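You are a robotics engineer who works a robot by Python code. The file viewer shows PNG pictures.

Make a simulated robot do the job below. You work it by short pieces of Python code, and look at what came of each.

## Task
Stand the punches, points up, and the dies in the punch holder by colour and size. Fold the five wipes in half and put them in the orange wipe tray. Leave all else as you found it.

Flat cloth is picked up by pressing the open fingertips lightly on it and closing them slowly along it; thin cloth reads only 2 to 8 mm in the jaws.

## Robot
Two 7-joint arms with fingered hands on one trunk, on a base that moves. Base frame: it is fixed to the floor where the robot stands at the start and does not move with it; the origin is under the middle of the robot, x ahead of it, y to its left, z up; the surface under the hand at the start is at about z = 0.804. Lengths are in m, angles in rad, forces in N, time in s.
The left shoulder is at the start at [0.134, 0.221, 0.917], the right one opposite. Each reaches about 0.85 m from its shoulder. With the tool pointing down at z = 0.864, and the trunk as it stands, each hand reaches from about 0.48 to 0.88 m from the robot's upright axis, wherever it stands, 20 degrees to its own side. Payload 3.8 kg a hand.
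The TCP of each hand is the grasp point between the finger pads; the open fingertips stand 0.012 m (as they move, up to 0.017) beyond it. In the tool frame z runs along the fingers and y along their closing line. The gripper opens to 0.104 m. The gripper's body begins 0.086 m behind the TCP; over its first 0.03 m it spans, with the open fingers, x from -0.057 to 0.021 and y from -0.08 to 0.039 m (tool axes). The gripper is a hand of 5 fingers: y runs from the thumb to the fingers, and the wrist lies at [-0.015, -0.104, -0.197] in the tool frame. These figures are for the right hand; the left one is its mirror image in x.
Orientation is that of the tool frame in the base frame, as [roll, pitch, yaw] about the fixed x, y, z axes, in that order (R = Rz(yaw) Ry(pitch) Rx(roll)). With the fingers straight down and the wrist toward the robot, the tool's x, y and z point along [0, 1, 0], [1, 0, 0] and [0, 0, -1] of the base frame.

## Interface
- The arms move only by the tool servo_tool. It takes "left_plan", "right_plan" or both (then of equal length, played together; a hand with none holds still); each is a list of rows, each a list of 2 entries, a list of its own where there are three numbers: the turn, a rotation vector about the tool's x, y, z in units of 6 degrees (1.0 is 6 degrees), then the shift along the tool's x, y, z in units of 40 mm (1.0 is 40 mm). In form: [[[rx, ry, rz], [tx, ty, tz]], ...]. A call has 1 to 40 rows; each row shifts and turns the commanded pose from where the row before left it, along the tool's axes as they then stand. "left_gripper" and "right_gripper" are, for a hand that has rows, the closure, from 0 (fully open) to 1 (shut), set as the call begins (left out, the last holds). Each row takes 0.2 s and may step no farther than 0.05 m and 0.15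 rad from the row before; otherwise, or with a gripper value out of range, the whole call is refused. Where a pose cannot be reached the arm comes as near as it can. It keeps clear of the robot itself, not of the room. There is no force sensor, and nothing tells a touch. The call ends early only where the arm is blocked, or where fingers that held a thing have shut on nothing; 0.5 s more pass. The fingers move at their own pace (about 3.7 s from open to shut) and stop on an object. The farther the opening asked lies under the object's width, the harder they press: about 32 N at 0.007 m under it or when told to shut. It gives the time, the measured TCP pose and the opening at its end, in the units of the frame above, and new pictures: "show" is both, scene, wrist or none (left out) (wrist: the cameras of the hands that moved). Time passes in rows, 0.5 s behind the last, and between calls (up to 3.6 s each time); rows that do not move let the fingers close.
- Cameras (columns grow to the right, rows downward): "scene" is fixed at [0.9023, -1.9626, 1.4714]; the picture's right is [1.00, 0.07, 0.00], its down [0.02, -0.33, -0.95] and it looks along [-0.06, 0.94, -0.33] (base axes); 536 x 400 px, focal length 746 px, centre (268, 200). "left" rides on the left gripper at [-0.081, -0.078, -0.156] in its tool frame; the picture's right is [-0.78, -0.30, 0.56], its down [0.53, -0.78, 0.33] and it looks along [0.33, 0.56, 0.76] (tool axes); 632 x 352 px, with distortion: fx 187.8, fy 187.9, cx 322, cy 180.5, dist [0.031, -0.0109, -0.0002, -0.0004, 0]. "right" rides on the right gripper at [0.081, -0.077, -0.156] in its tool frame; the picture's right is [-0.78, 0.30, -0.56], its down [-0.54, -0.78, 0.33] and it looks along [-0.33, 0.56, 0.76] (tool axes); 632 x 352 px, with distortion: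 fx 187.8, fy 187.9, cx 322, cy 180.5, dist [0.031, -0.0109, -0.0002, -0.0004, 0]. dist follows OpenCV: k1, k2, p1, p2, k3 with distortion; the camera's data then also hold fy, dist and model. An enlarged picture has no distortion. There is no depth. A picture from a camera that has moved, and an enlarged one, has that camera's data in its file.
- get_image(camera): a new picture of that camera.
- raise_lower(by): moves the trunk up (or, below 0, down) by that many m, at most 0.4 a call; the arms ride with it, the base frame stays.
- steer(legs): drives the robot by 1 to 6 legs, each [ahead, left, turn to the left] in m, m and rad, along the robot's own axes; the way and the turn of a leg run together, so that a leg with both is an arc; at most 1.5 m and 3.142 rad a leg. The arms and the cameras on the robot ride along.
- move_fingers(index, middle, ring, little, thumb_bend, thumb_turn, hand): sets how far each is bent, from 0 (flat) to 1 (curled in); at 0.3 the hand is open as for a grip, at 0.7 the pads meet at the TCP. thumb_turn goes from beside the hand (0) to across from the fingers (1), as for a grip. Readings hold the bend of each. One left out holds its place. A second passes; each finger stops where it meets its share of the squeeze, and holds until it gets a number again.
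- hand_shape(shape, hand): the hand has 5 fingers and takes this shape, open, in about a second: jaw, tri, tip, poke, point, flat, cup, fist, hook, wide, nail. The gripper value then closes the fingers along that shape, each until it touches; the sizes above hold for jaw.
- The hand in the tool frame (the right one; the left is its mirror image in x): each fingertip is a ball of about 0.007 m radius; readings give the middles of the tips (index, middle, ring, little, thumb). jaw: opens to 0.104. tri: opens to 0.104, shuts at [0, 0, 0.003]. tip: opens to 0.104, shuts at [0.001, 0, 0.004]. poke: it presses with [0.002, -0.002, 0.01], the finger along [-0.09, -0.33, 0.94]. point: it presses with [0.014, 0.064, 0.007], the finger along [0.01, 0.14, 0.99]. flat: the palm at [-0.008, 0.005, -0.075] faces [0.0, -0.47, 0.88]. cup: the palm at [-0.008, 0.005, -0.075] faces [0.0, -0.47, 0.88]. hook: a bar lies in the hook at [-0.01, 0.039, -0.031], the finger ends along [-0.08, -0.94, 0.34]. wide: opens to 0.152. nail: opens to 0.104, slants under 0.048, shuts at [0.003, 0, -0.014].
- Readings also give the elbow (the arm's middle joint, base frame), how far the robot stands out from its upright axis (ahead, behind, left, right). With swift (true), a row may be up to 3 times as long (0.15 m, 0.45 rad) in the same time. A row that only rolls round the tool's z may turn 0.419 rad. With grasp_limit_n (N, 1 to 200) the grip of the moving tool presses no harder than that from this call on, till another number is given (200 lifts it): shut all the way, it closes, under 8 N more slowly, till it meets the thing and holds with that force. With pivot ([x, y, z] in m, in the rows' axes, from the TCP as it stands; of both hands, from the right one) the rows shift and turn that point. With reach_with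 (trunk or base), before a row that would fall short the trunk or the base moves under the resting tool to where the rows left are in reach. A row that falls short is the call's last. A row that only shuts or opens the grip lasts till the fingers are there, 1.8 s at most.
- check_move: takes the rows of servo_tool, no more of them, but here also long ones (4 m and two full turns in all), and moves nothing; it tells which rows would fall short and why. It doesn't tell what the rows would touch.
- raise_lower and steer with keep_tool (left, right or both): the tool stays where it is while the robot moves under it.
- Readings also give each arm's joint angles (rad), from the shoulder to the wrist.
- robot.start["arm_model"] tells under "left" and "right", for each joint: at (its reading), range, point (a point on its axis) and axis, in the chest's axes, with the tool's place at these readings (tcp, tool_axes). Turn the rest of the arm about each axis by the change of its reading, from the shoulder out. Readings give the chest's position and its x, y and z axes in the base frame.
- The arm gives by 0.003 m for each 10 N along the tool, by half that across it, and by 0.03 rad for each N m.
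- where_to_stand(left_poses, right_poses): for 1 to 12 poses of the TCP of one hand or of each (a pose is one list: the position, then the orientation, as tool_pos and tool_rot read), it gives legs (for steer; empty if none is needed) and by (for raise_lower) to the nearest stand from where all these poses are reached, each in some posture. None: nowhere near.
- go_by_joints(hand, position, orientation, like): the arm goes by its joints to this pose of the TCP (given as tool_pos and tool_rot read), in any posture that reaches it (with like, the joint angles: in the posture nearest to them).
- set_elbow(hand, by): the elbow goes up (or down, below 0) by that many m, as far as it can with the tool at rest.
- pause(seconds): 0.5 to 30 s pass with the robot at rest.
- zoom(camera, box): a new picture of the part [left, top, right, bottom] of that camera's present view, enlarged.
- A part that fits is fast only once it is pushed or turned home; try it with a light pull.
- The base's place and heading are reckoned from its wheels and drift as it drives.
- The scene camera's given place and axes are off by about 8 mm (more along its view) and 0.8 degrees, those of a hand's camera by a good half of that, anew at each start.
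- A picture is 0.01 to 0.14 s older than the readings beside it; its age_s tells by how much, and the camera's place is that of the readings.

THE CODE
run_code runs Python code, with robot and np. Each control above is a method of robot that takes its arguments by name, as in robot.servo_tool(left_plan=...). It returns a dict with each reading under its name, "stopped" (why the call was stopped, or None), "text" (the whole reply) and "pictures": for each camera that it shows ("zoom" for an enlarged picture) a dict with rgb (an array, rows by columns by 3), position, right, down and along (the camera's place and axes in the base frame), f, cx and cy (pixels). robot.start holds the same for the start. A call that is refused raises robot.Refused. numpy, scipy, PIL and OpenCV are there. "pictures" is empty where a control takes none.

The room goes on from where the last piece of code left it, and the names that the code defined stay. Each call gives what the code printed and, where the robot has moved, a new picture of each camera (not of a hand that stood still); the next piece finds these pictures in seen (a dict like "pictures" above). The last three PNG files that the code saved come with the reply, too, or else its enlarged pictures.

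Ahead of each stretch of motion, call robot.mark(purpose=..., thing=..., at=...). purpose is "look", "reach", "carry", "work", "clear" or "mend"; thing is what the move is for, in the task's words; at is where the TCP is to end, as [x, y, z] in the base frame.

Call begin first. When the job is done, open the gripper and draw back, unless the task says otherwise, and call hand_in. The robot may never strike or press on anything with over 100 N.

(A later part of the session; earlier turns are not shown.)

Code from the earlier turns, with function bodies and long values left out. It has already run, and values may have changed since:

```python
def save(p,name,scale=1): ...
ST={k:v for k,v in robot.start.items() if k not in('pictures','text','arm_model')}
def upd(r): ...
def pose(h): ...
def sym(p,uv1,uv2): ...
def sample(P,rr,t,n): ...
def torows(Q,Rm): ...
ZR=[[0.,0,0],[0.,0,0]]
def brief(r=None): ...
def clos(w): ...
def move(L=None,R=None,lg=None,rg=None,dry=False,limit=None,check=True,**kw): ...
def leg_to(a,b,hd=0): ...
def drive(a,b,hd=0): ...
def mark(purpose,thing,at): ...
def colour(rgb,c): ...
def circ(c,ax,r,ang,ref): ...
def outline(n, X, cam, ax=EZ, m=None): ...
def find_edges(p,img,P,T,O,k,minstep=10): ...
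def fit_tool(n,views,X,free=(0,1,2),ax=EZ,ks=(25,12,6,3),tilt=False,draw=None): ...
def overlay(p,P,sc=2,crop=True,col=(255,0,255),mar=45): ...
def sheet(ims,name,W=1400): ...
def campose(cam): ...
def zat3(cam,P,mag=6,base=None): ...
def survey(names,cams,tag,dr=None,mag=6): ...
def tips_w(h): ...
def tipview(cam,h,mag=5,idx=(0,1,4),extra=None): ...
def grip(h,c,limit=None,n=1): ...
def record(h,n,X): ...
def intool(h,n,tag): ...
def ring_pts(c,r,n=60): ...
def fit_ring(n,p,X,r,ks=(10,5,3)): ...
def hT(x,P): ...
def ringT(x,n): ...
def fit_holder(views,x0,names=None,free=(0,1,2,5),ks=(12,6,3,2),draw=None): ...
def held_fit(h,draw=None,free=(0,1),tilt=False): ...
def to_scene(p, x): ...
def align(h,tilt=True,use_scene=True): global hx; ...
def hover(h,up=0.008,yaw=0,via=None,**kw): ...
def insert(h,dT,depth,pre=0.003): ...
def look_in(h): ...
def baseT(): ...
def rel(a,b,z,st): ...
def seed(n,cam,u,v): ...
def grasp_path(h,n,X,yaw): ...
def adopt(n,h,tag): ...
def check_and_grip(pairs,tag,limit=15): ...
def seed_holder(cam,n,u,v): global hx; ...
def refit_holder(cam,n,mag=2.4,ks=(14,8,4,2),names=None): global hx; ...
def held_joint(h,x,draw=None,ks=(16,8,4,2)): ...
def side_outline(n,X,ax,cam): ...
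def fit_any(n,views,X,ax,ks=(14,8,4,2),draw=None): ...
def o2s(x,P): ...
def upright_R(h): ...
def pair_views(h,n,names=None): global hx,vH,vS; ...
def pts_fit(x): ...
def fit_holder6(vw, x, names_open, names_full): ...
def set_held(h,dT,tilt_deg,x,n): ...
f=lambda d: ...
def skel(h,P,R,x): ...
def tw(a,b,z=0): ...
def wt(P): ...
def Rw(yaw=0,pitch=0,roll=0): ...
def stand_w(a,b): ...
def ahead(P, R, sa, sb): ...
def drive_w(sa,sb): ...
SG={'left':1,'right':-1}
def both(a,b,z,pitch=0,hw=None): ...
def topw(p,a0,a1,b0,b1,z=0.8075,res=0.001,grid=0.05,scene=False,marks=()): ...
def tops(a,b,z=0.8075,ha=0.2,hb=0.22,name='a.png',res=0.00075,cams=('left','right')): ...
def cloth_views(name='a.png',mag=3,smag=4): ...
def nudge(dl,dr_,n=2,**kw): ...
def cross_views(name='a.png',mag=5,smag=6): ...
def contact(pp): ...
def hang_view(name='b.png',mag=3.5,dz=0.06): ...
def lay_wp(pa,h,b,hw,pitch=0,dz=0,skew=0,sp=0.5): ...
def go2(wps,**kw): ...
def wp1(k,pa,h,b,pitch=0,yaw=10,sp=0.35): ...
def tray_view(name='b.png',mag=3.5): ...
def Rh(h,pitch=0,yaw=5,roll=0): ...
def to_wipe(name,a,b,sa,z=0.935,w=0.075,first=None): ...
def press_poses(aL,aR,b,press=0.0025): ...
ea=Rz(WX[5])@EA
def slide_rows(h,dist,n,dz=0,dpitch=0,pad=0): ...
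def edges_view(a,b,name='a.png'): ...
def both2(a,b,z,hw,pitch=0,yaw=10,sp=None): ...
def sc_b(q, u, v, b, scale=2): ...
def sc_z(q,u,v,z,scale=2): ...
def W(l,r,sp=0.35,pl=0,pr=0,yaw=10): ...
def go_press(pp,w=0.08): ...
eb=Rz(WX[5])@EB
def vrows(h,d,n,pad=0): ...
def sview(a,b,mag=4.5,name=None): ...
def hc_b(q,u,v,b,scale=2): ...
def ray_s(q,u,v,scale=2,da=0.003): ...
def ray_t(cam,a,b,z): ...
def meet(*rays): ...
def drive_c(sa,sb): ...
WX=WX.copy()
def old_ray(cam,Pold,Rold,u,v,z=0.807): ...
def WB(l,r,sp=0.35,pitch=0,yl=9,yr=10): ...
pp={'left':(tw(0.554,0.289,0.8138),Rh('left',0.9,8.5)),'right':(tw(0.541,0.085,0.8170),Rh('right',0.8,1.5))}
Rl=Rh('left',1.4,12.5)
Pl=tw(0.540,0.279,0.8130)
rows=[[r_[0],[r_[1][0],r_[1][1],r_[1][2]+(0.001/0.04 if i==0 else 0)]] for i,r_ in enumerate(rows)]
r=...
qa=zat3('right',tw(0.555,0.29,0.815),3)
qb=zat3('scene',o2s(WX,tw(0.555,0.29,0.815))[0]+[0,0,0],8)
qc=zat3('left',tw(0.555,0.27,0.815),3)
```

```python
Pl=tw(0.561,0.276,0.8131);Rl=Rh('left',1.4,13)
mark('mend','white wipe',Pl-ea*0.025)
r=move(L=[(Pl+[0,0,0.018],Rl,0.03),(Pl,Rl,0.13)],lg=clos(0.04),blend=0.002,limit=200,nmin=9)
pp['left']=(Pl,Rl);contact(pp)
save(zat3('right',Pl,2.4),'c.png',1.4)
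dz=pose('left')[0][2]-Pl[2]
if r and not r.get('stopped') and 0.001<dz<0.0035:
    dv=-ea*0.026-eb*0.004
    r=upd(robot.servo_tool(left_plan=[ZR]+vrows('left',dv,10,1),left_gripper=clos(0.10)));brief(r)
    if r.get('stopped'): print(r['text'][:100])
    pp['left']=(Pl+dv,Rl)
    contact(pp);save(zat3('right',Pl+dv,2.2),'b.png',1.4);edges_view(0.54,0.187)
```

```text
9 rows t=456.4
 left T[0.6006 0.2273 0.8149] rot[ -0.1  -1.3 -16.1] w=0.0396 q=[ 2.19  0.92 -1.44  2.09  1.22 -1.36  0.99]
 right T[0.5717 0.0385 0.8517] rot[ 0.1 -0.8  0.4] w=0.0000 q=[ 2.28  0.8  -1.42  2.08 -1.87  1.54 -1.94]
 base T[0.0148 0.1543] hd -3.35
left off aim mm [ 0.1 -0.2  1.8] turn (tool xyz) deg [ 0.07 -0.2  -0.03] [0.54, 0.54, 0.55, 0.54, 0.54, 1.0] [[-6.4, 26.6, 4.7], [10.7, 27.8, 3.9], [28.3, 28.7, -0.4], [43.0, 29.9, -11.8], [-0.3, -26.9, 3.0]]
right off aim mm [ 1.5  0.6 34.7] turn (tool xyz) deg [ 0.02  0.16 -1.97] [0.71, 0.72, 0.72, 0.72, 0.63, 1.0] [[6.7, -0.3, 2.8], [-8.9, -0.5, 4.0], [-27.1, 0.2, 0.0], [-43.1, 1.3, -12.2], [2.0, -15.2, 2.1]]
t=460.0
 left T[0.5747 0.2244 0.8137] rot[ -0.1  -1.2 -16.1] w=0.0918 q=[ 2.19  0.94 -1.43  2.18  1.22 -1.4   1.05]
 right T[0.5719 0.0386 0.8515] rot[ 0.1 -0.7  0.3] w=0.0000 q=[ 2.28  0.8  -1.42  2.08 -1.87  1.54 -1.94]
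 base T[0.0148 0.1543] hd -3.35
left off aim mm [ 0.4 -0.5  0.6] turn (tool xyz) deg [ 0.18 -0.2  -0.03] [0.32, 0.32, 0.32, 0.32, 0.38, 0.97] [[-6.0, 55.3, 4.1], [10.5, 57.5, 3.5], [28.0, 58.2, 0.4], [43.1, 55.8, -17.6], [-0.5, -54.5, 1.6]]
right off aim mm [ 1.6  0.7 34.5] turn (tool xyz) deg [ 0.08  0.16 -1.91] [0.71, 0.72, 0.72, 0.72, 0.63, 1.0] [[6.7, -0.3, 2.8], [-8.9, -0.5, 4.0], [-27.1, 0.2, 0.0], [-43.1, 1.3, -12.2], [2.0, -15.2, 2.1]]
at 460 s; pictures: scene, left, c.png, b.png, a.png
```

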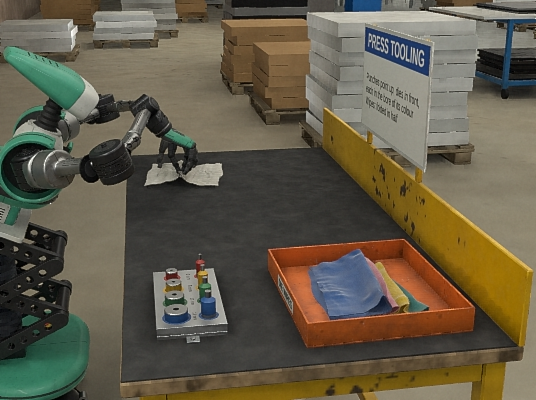

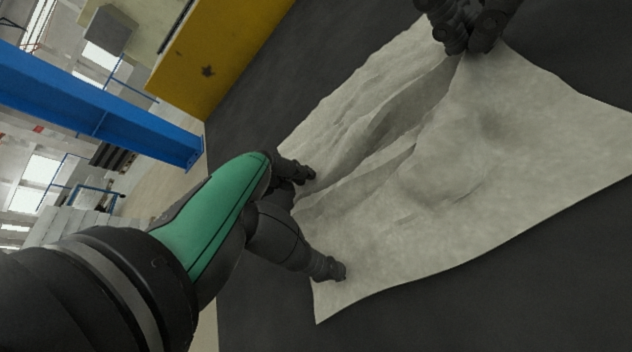

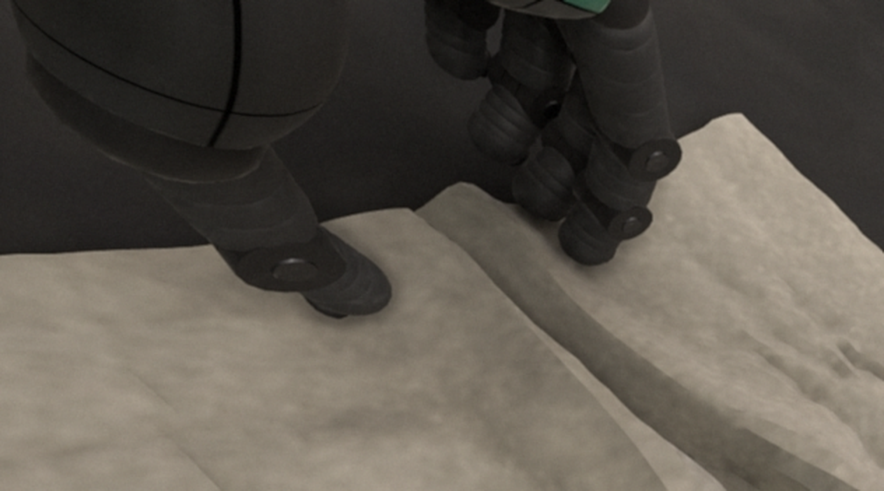

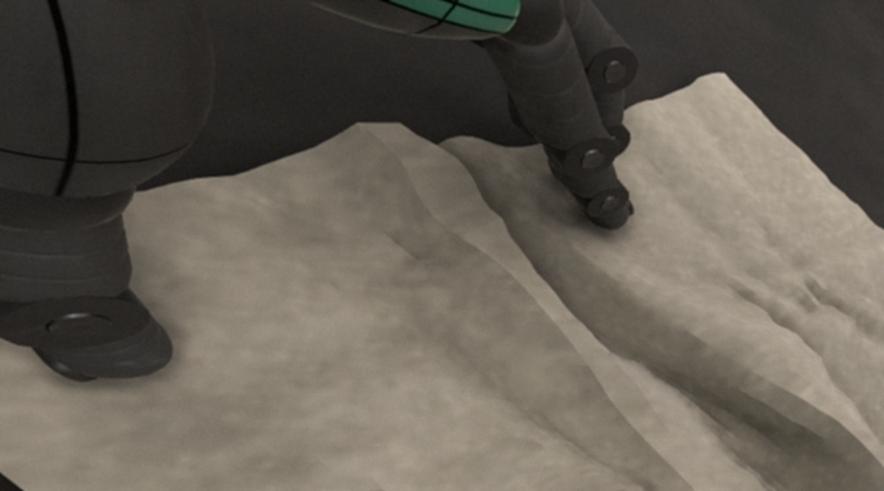

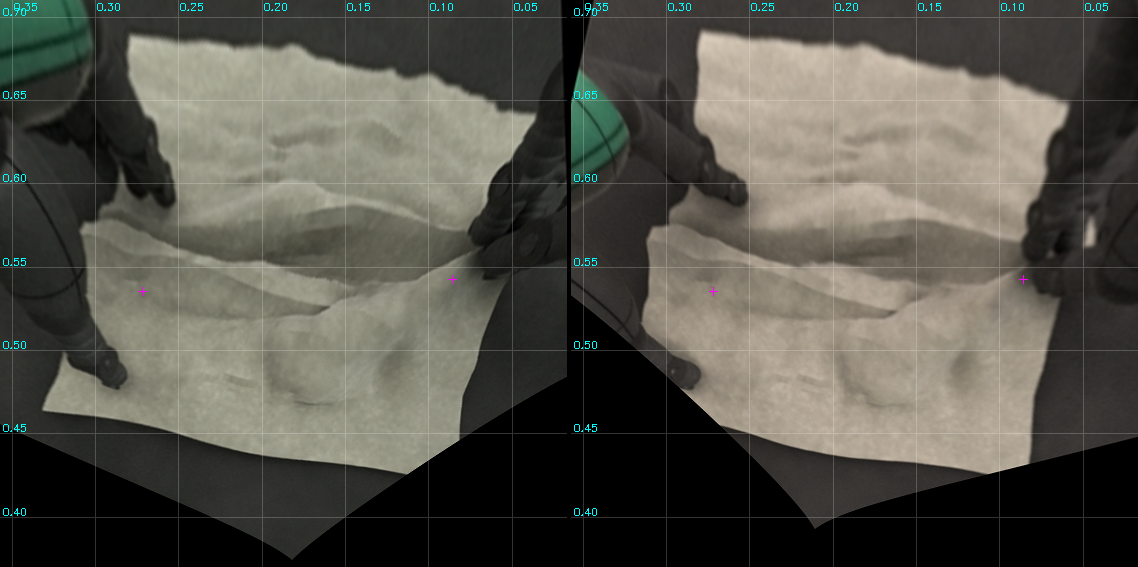

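```python
brief()
for h in SG:
    P,R=pose(h);print(h,wt(P).round(4),[wt(P+R@np.array(t)).round(4).tolist() for t in ST[h+'_fingertips']],ST[h+'_bend'])
PL=pose('left')[0]
q1=zat3('left',PL-[0,0,.008],3);save(q1,'a.png',2)
q2=zat3('right',PL-[0,0,.008],5);save(q2,'b.png',2)
q3=zat3('scene',o2s(WX,PL)[0],6);save(q3,'c.png',2)
```

```text
t=460.0
 left T[0.5747 0.2244 0.8137] rot[ -0.1  -1.2 -16.1] w=0.0918 q=[ 2.19  0.94 -1.43  2.18  1.22 -1.4   1.05]
 right T[0.5719 0.0386 0.8515] rot[ 0.1 -0.7  0.3] w=0.0000 q=[ 2.28  0.8  -1.42  2.08 -1.87  1.54 -1.94]
 base T[0.0148 0.1543] hd -3.35
left [0.5354 0.2715 0.8137] [[0.588, 0.2532, 0.8107], [0.5938, 0.2688, 0.8114], [0.5984, 0.2857, 0.8146], [0.5991, 0.301, 0.8325], [0.4822, 0.2832, 0.811]] [0.32, 0.32, 0.32, 0.32, 0.38, 0.97]
right [0.5426 0.0858 0.8515] [[0.5419, 0.0925, 0.8487], [0.5427, 0.0769, 0.8475], [0.5444, 0.0588, 0.8514], [0.5463, 0.0428, 0.8636], [0.5273, 0.0869, 0.8492]] [0.71, 0.72, 0.72, 0.72, 0.63, 1.0]
at 460 s; pictures: a.png, b.png, c.png
```

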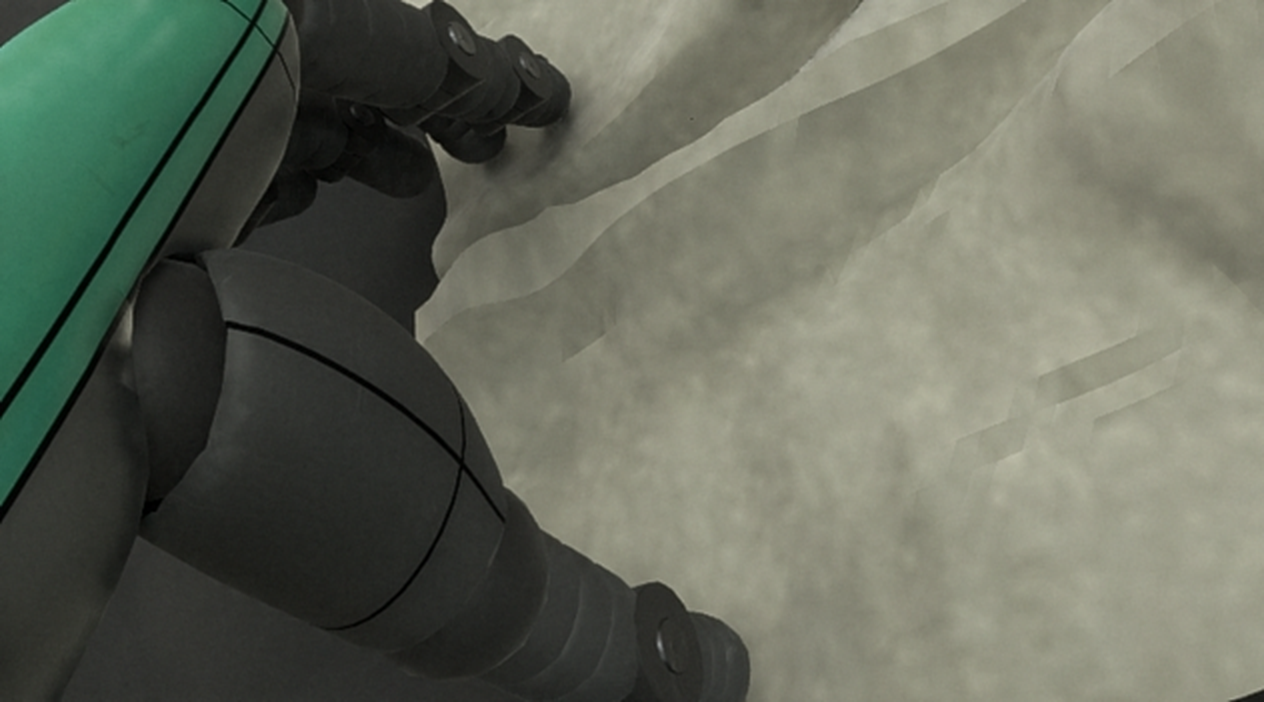

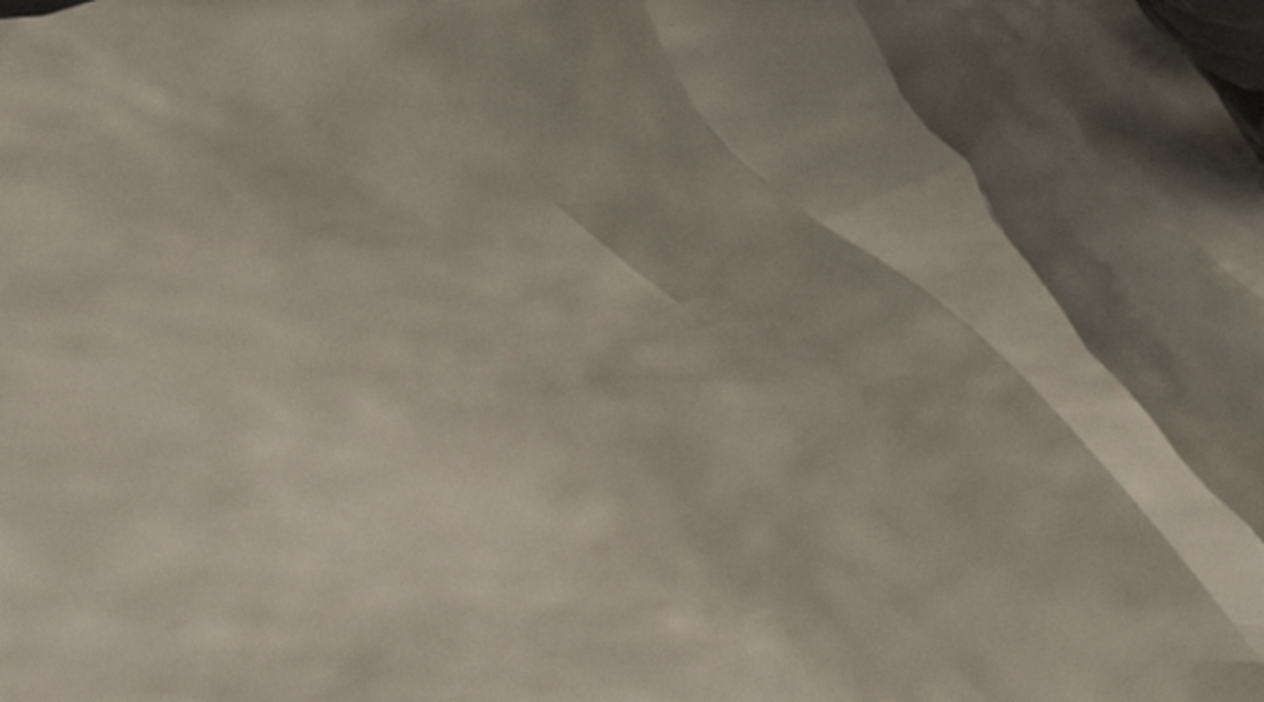

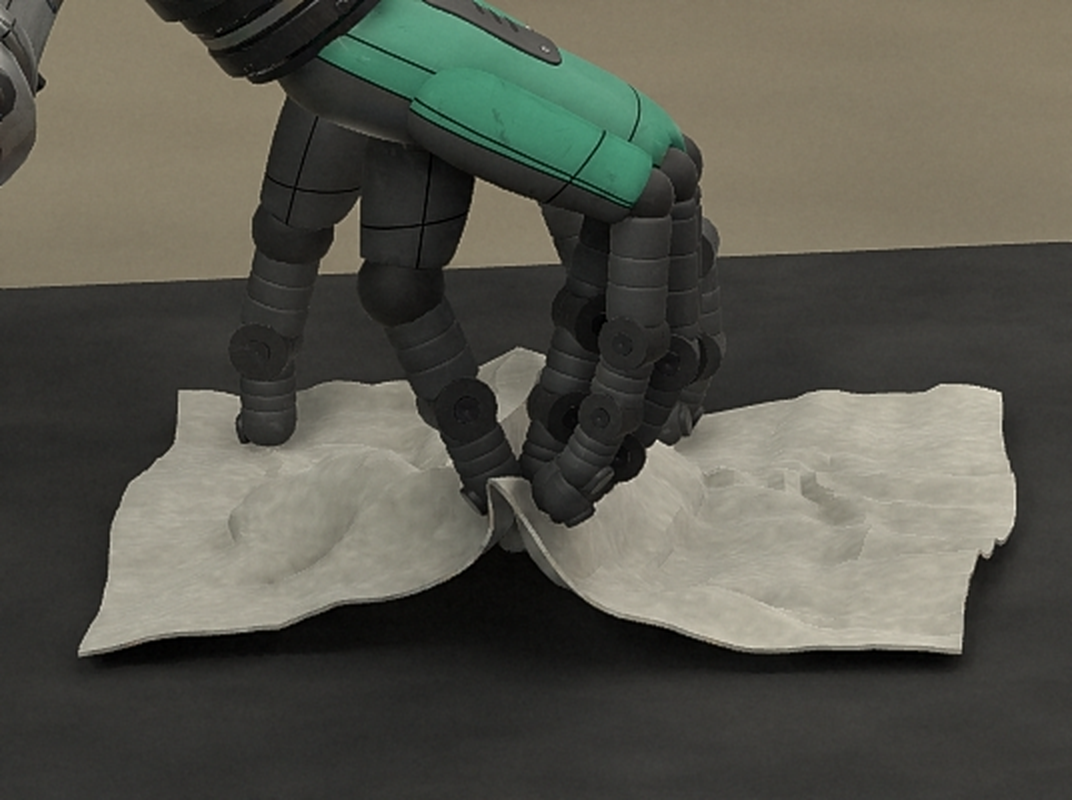

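```python
tops(0.57,0.2,z=0.8075,ha=0.15,hb=0.15,res=0.0004,name='a.png')
qa=zat3('left',PL+[0.02,-0.03,-0.008],1.6);save(qa,'b.png',2)
qb=zat3('right',PL+[0.02,0.0,-0.008],2.2);save(qb,'c.png',2)
```

```text
at 460 s; pictures: a.png, b.png, c.png
```

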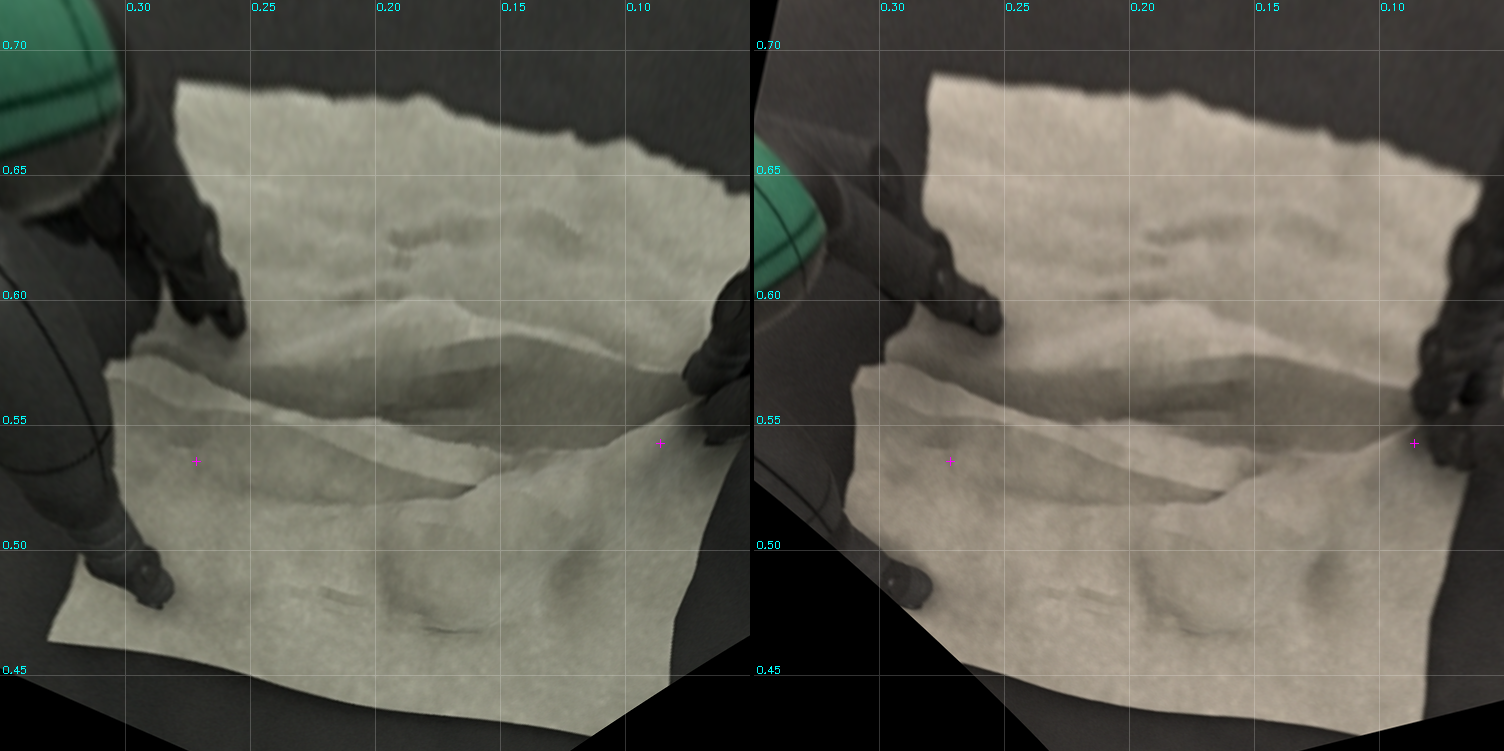

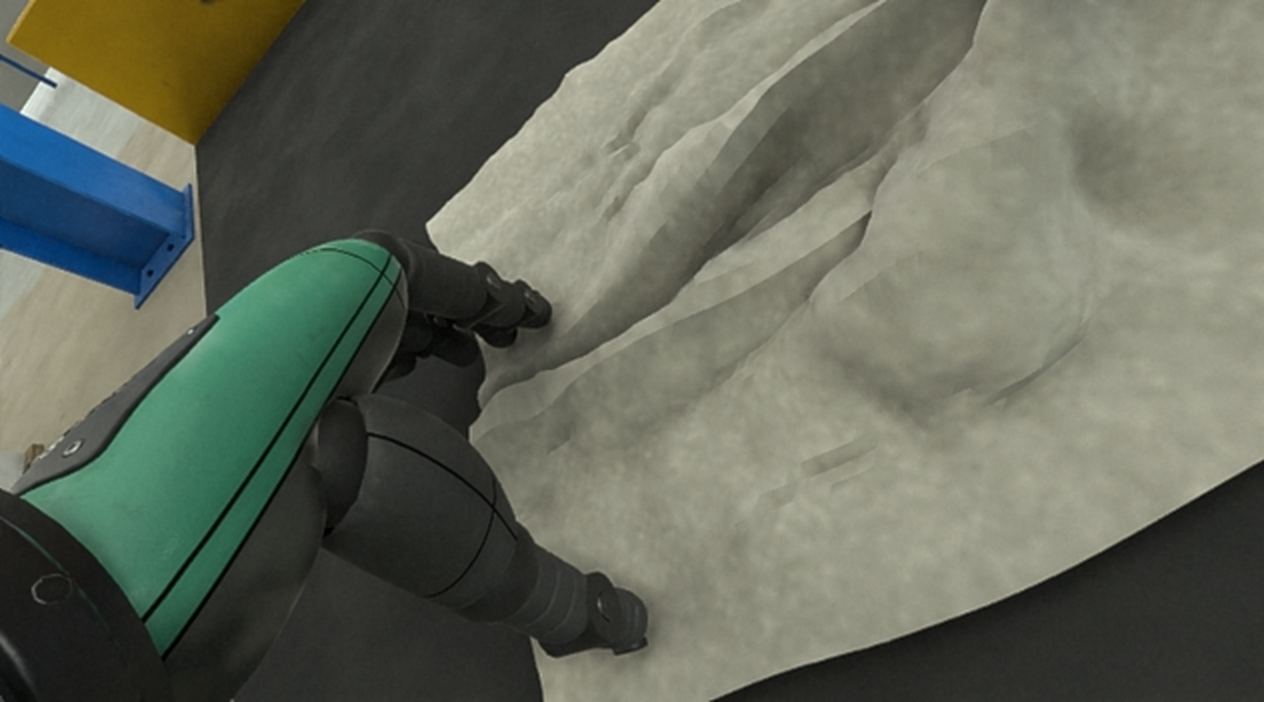

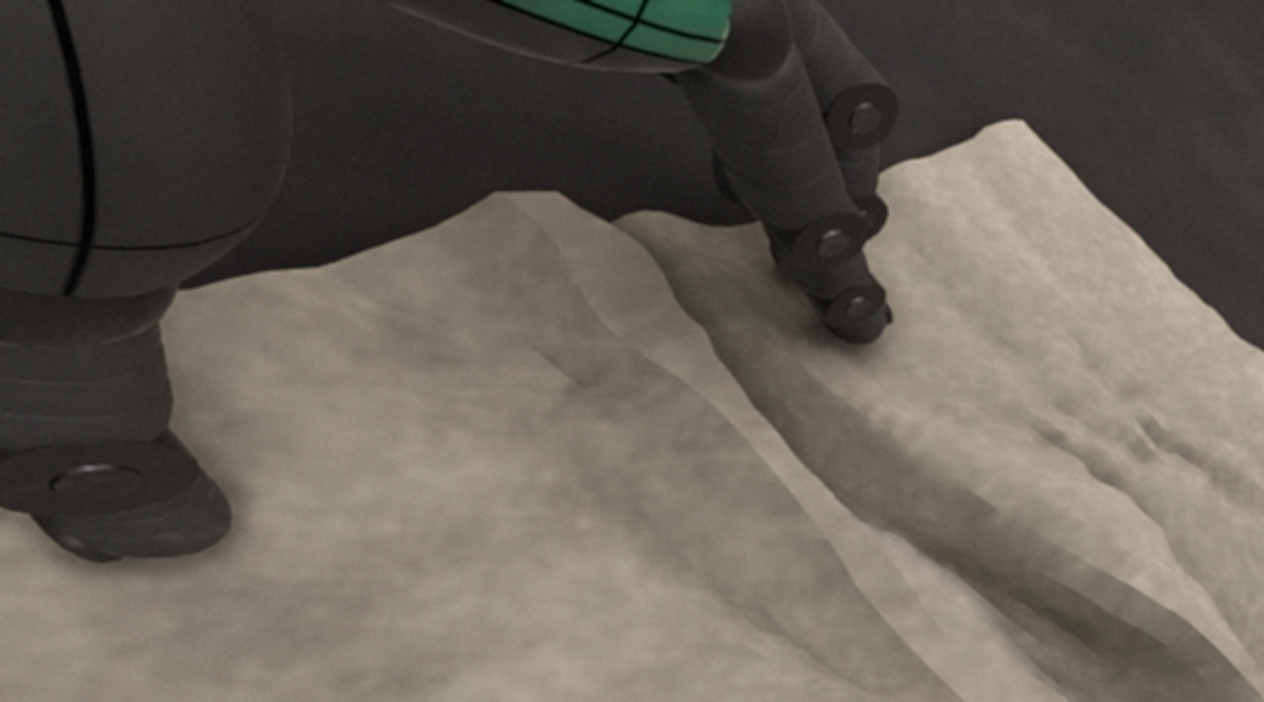

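```python
PL,RL=pose('left');print(wt(PL))
Rl=Rh('left',1.4,13)
P1=tw(0.5354,0.2715,0.8113);P2=tw(0.5354-0.042,0.2715-0.008,0.8113)
mark('mend','white wipe',P2)
r=upd(robot.move_fingers(index=0.1,middle=0.1,ring=0.1,little=0.1,hand='left'));brief(r)
P,R=pose('left');print([wt(P+R@np.array(t)).round(4).tolist() for t in ST['left_fingertips']],ST['left_bend'])
r=move(L=[(P1,Rl,0.1),(P2,Rl,0.15)],blend=0.001)
P,R=pose('left');print('off aim',(wt(P)-wt(P2))*1000,[wt(P+R@np.array(t)).round(4).tolist() for t in ST['left_fingertips']],ST['left_bend'])
tops(0.55,0.2,z=0.8075,ha=0.17,hb=0.15,res=0.0004,name='a.png')
qb=zat3('right',tw(0.55,0.27,0.81),2.2);save(qb,'b.png',2)
q3=zat3('scene',o2s(WX,tw(0.55,0.27,0.82))[0],6);save(q3,'c.png',2)
```

```text
[0.5354 0.2715 0.8137]
t=461.5
 left T[0.5749 0.2244 0.8138] rot[ -0.1  -1.2 -16.1] w=0.1195 q=[ 2.19  0.94 -1.43  2.18  1.22 -1.4   1.05]
 right T[0.5719 0.0386 0.8514] rot[ 0.1 -0.7  0.3] w=0.0000 q=[ 2.28  0.8  -1.42  2.08 -1.87  1.54 -1.94]
 base T[0.0148 0.1543] hd -3.35
[[0.6077, 0.2458, 0.8209], [0.6274, 0.2613, 0.8226], [0.6262, 0.2821, 0.8287], [0.6132, 0.3035, 0.8439], [0.4798, 0.2846, 0.8113]] [0.17, 0.1, 0.1, 0.12, 0.33, 1.0]
9 rows t=463.7
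 left T[0.5341 0.2187 0.814 ] rot[  0.5  -1.6 -16.2] w=0.1242 q=[ 2.22  0.96 -1.42  2.32  1.23 -1.45  1.15]
 right T[0.5721 0.0385 0.8511] rot[ 0.1 -0.7  0.3] w=0.0000 q=[ 2.28  0.8  -1.42  2.08 -1.87  1.54 -1.94]
 base T[0.0148 0.1543] hd -3.35
off aim [1.7759 0.0617 2.7   ] [[0.5757, 0.235, 0.8285], [0.5869, 0.253, 0.8235], [0.5857, 0.2738, 0.8298], [0.5741, 0.2961, 0.8464], [0.4456, 0.2799, 0.8098]] [0.09, 0.1, 0.1, 0.09, 0.33, 1.0]
at 464 s; pictures: scene, left, a.png, b.png, c.png
```

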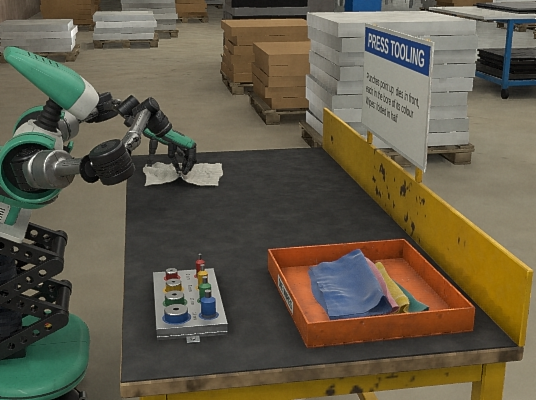

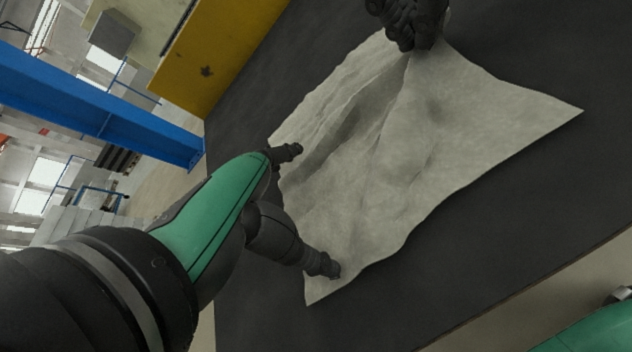

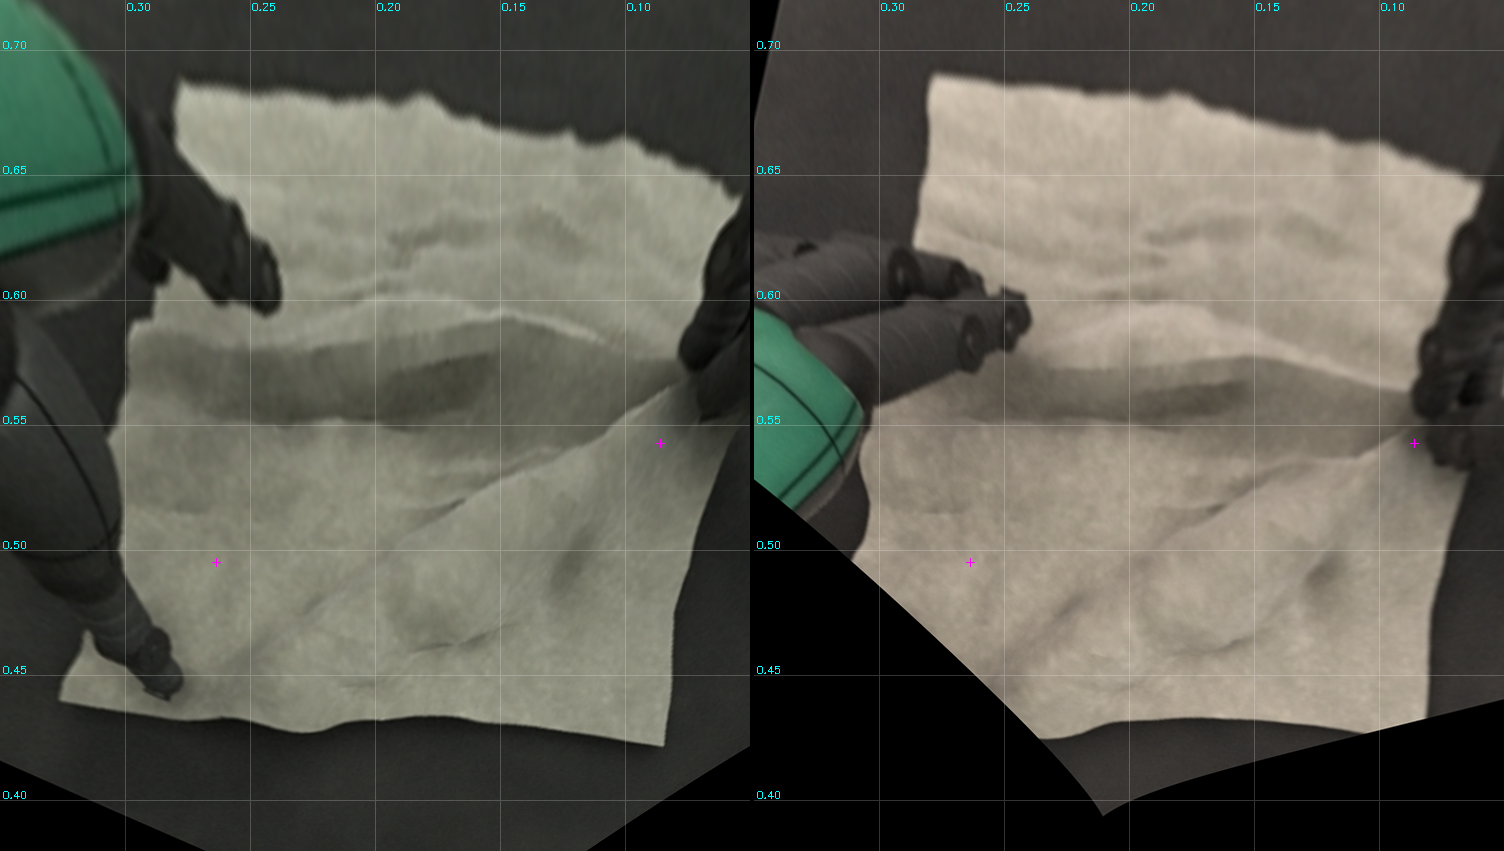

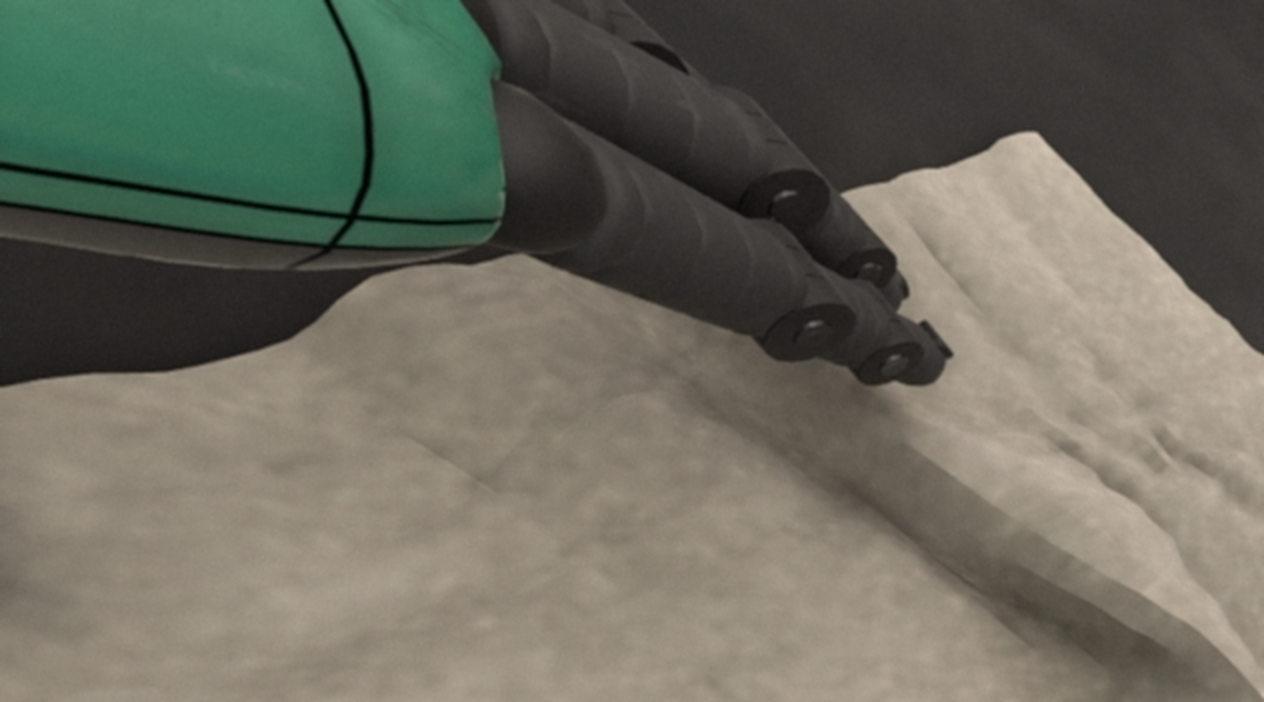

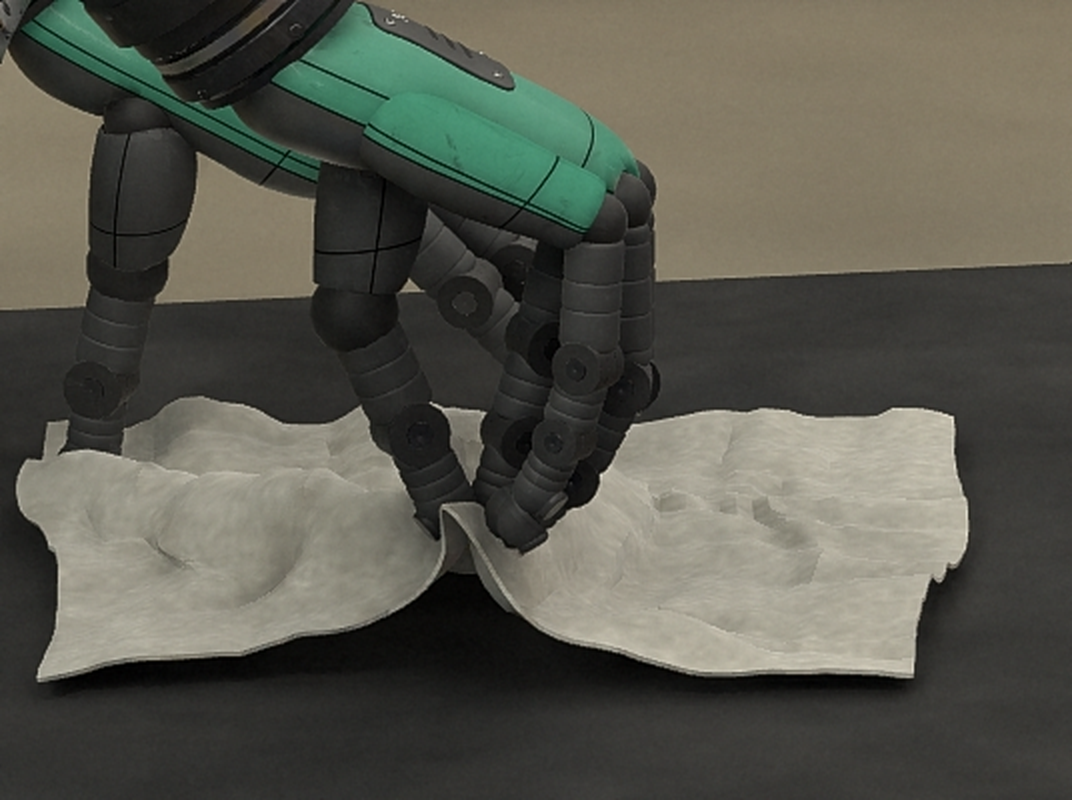

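```python
P,R=pose('left');B=wt(P)
Rl=Rh('left',1.0,11)
Pg=tw(0.560,0.272,0.8185)
mark('reach','white wipe',Pg)
r=move(L=[(tw(B[0],B[1],0.835),Rl,0.3),(tw(0.535,0.269,0.848),Rl,0.25),(tw(0.560,0.272,0.838),Rl,0.2)],blend=0.008,lg=clos(0.056),limit=200,hold=3)
P,R=pose('left');print(wt(P),[wt(P+R@np.array(t)).round(4).tolist() for t in ST['left_fingertips']],ST['left_bend'])
print(ST['left_fingertips'])
tops(0.55,0.2,z=0.8075,ha=0.17,hb=0.15,res=0.0004,name='a.png')
qb=zat3('right',tw(0.56,0.27,0.81),2.2);save(qb,'b.png',2)
qa=zat3('left',tw(0.56,0.26,0.81),2.5);save(qa,'c.png',2)
```

```text
13 rows t=466.4
 left T[0.5973 0.224  0.8344] rot[  0.1  -1.1 -13.9] w=0.0558 q=[ 2.23  0.88 -1.42  2.08  1.25 -1.42  1.03]
 right T[0.5721 0.0385 0.8513] rot[ 0.1 -0.7  0.3] w=0.0000 q=[ 2.28  0.8  -1.42  2.08 -1.88  1.54 -1.94]
 base T[0.0148 0.1543] hd -3.35
[0.558  0.2723 0.8344] [[0.5917, 0.2608, 0.8314], [0.5946, 0.2764, 0.8308], [0.5991, 0.2927, 0.8352], [0.6041, 0.3075, 0.8471], [0.5229, 0.279, 0.8308]] [0.49, 0.49, 0.48, 0.48, 0.48, 1.0]
[[-0.005, 0.0352, 0.0037], [0.0109, 0.0351, 0.0043], [0.0278, 0.0365, 0.0], [0.0433, 0.0389, -0.0118], [0.0, -0.0358, 0.0029]]
at 466 s; pictures: scene, left, a.png, b.png, c.png
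```

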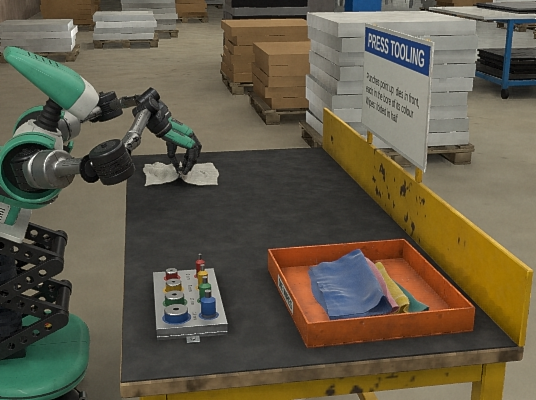

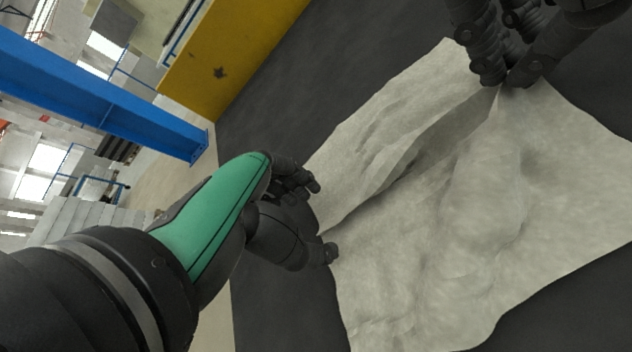

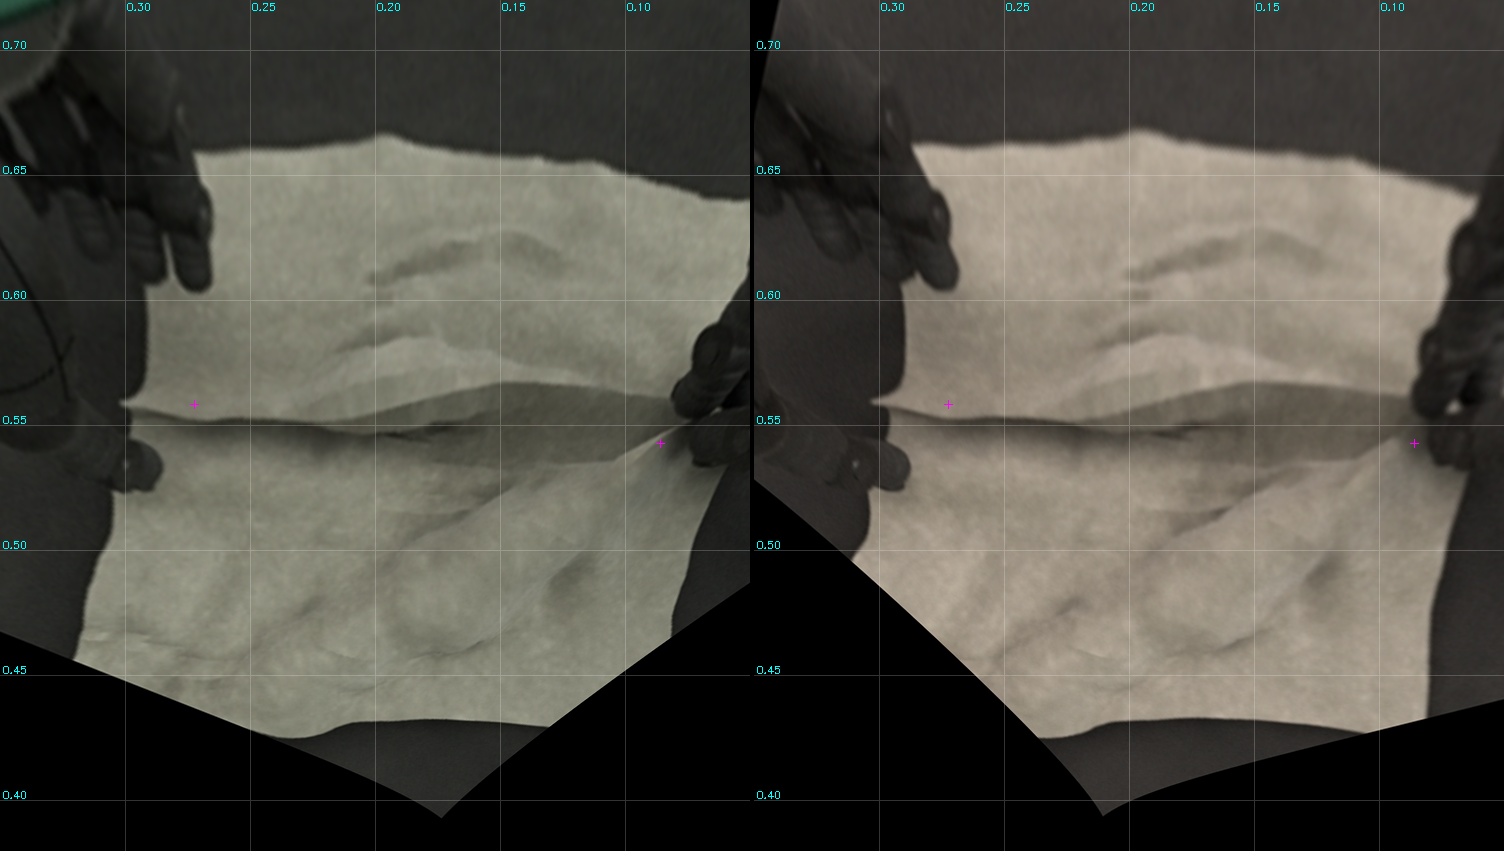

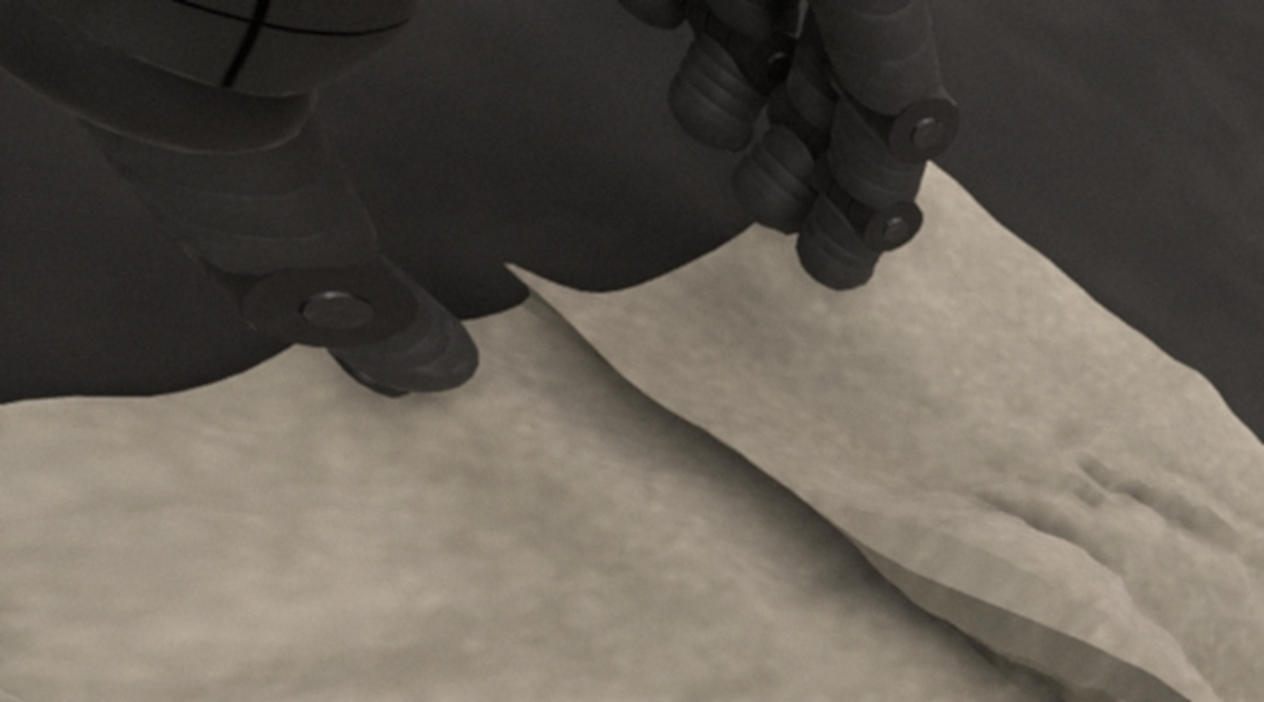

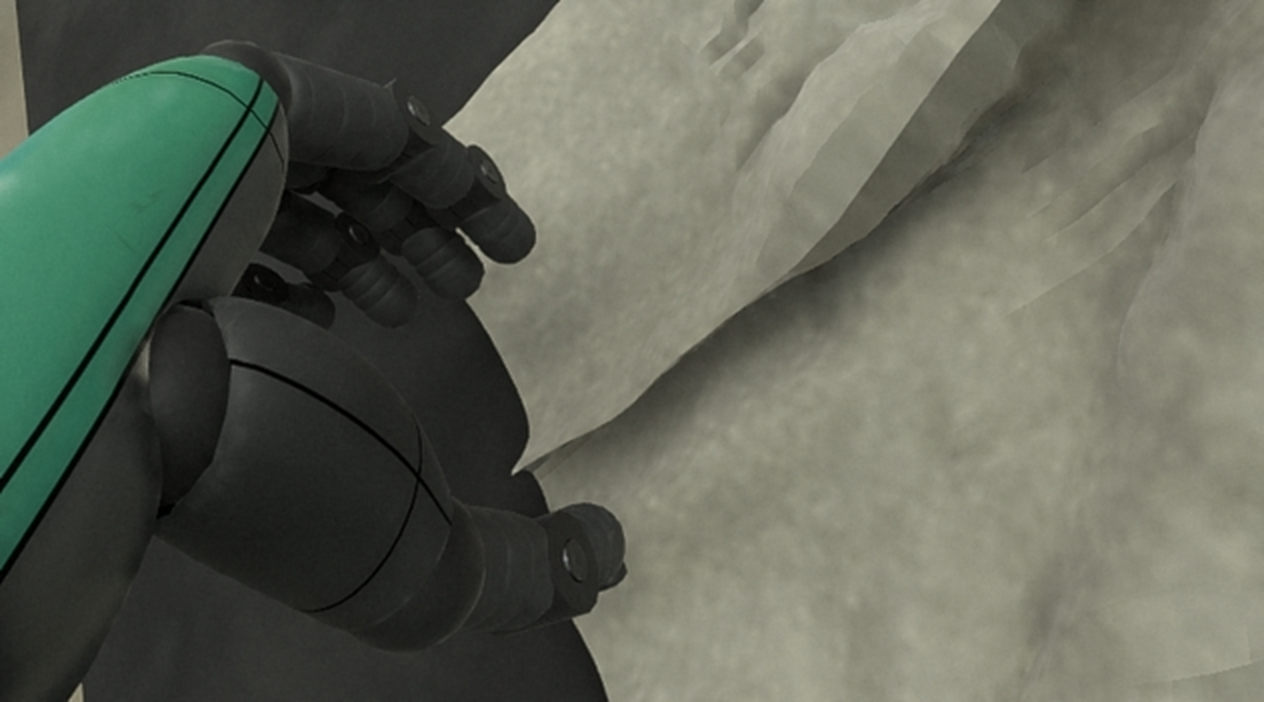

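```python
Rl=Rh('left',2.4,11)
Pg=tw(0.5485,0.270,0.8128)
mark('reach','white wipe',Pg)
r=move(L=[(tw(0.550,0.2705,0.829),Rl,0.06),(tw(0.5485,0.270,0.822),Rl,0.1),(Pg,Rl,0.1)],blend=0.002,lg=clos(0.036),hold=1)
P,R=pose('left');print('off aim',((wt(P)-wt(Pg))*1000).round(1),[wt(P+R@np.array(t)).round(4).tolist() for t in ST['left_fingertips']],ST['left_bend'])
print(ST['left_fingertips'])
tops(0.55,0.2,z=0.8075,ha=0.17,hb=0.15,res=0.0004,name='a.png')
qb=zat3('right',tw(0.56,0.27,0.81),2.2);save(qb,'b.png',2)
qa=zat3('left',tw(0.56,0.26,0.81),2.5);save(qa,'c.png',2)
```

```text
10 rows t=468.5
 left T[0.5878 0.2221 0.8151] rot[ -0.2  -2.  -13.9] w=0.0338 q=[ 2.19  0.91 -1.44  2.14  1.19 -1.4   1.08]
 right T[0.5716 0.0385 0.8516] rot[ 0.1 -0.8  0.3] w=0.0000 q=[ 2.28  0.8  -1.42  2.08 -1.88  1.54 -1.94]
 base T[0.0148 0.1543] hd -3.35
off aim [ 0.1 -0.1  2.3] [[0.5719, 0.2591, 0.812], [0.5762, 0.2764, 0.812], [0.578, 0.2924, 0.8163], [0.5837, 0.3069, 0.828], [0.5239, 0.2749, 0.8114]] [0.56, 0.56, 0.56, 0.56, 0.57, 1.0]
[[-0.0062, 0.0248, 0.004], [0.0116, 0.0257, 0.004], [0.0277, 0.0246, -0.0003], [0.043, 0.0279, -0.0119], [0.0003, -0.0253, 0.0028]]
at 469 s; pictures: scene, left, a.png, b.png, c.png
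```

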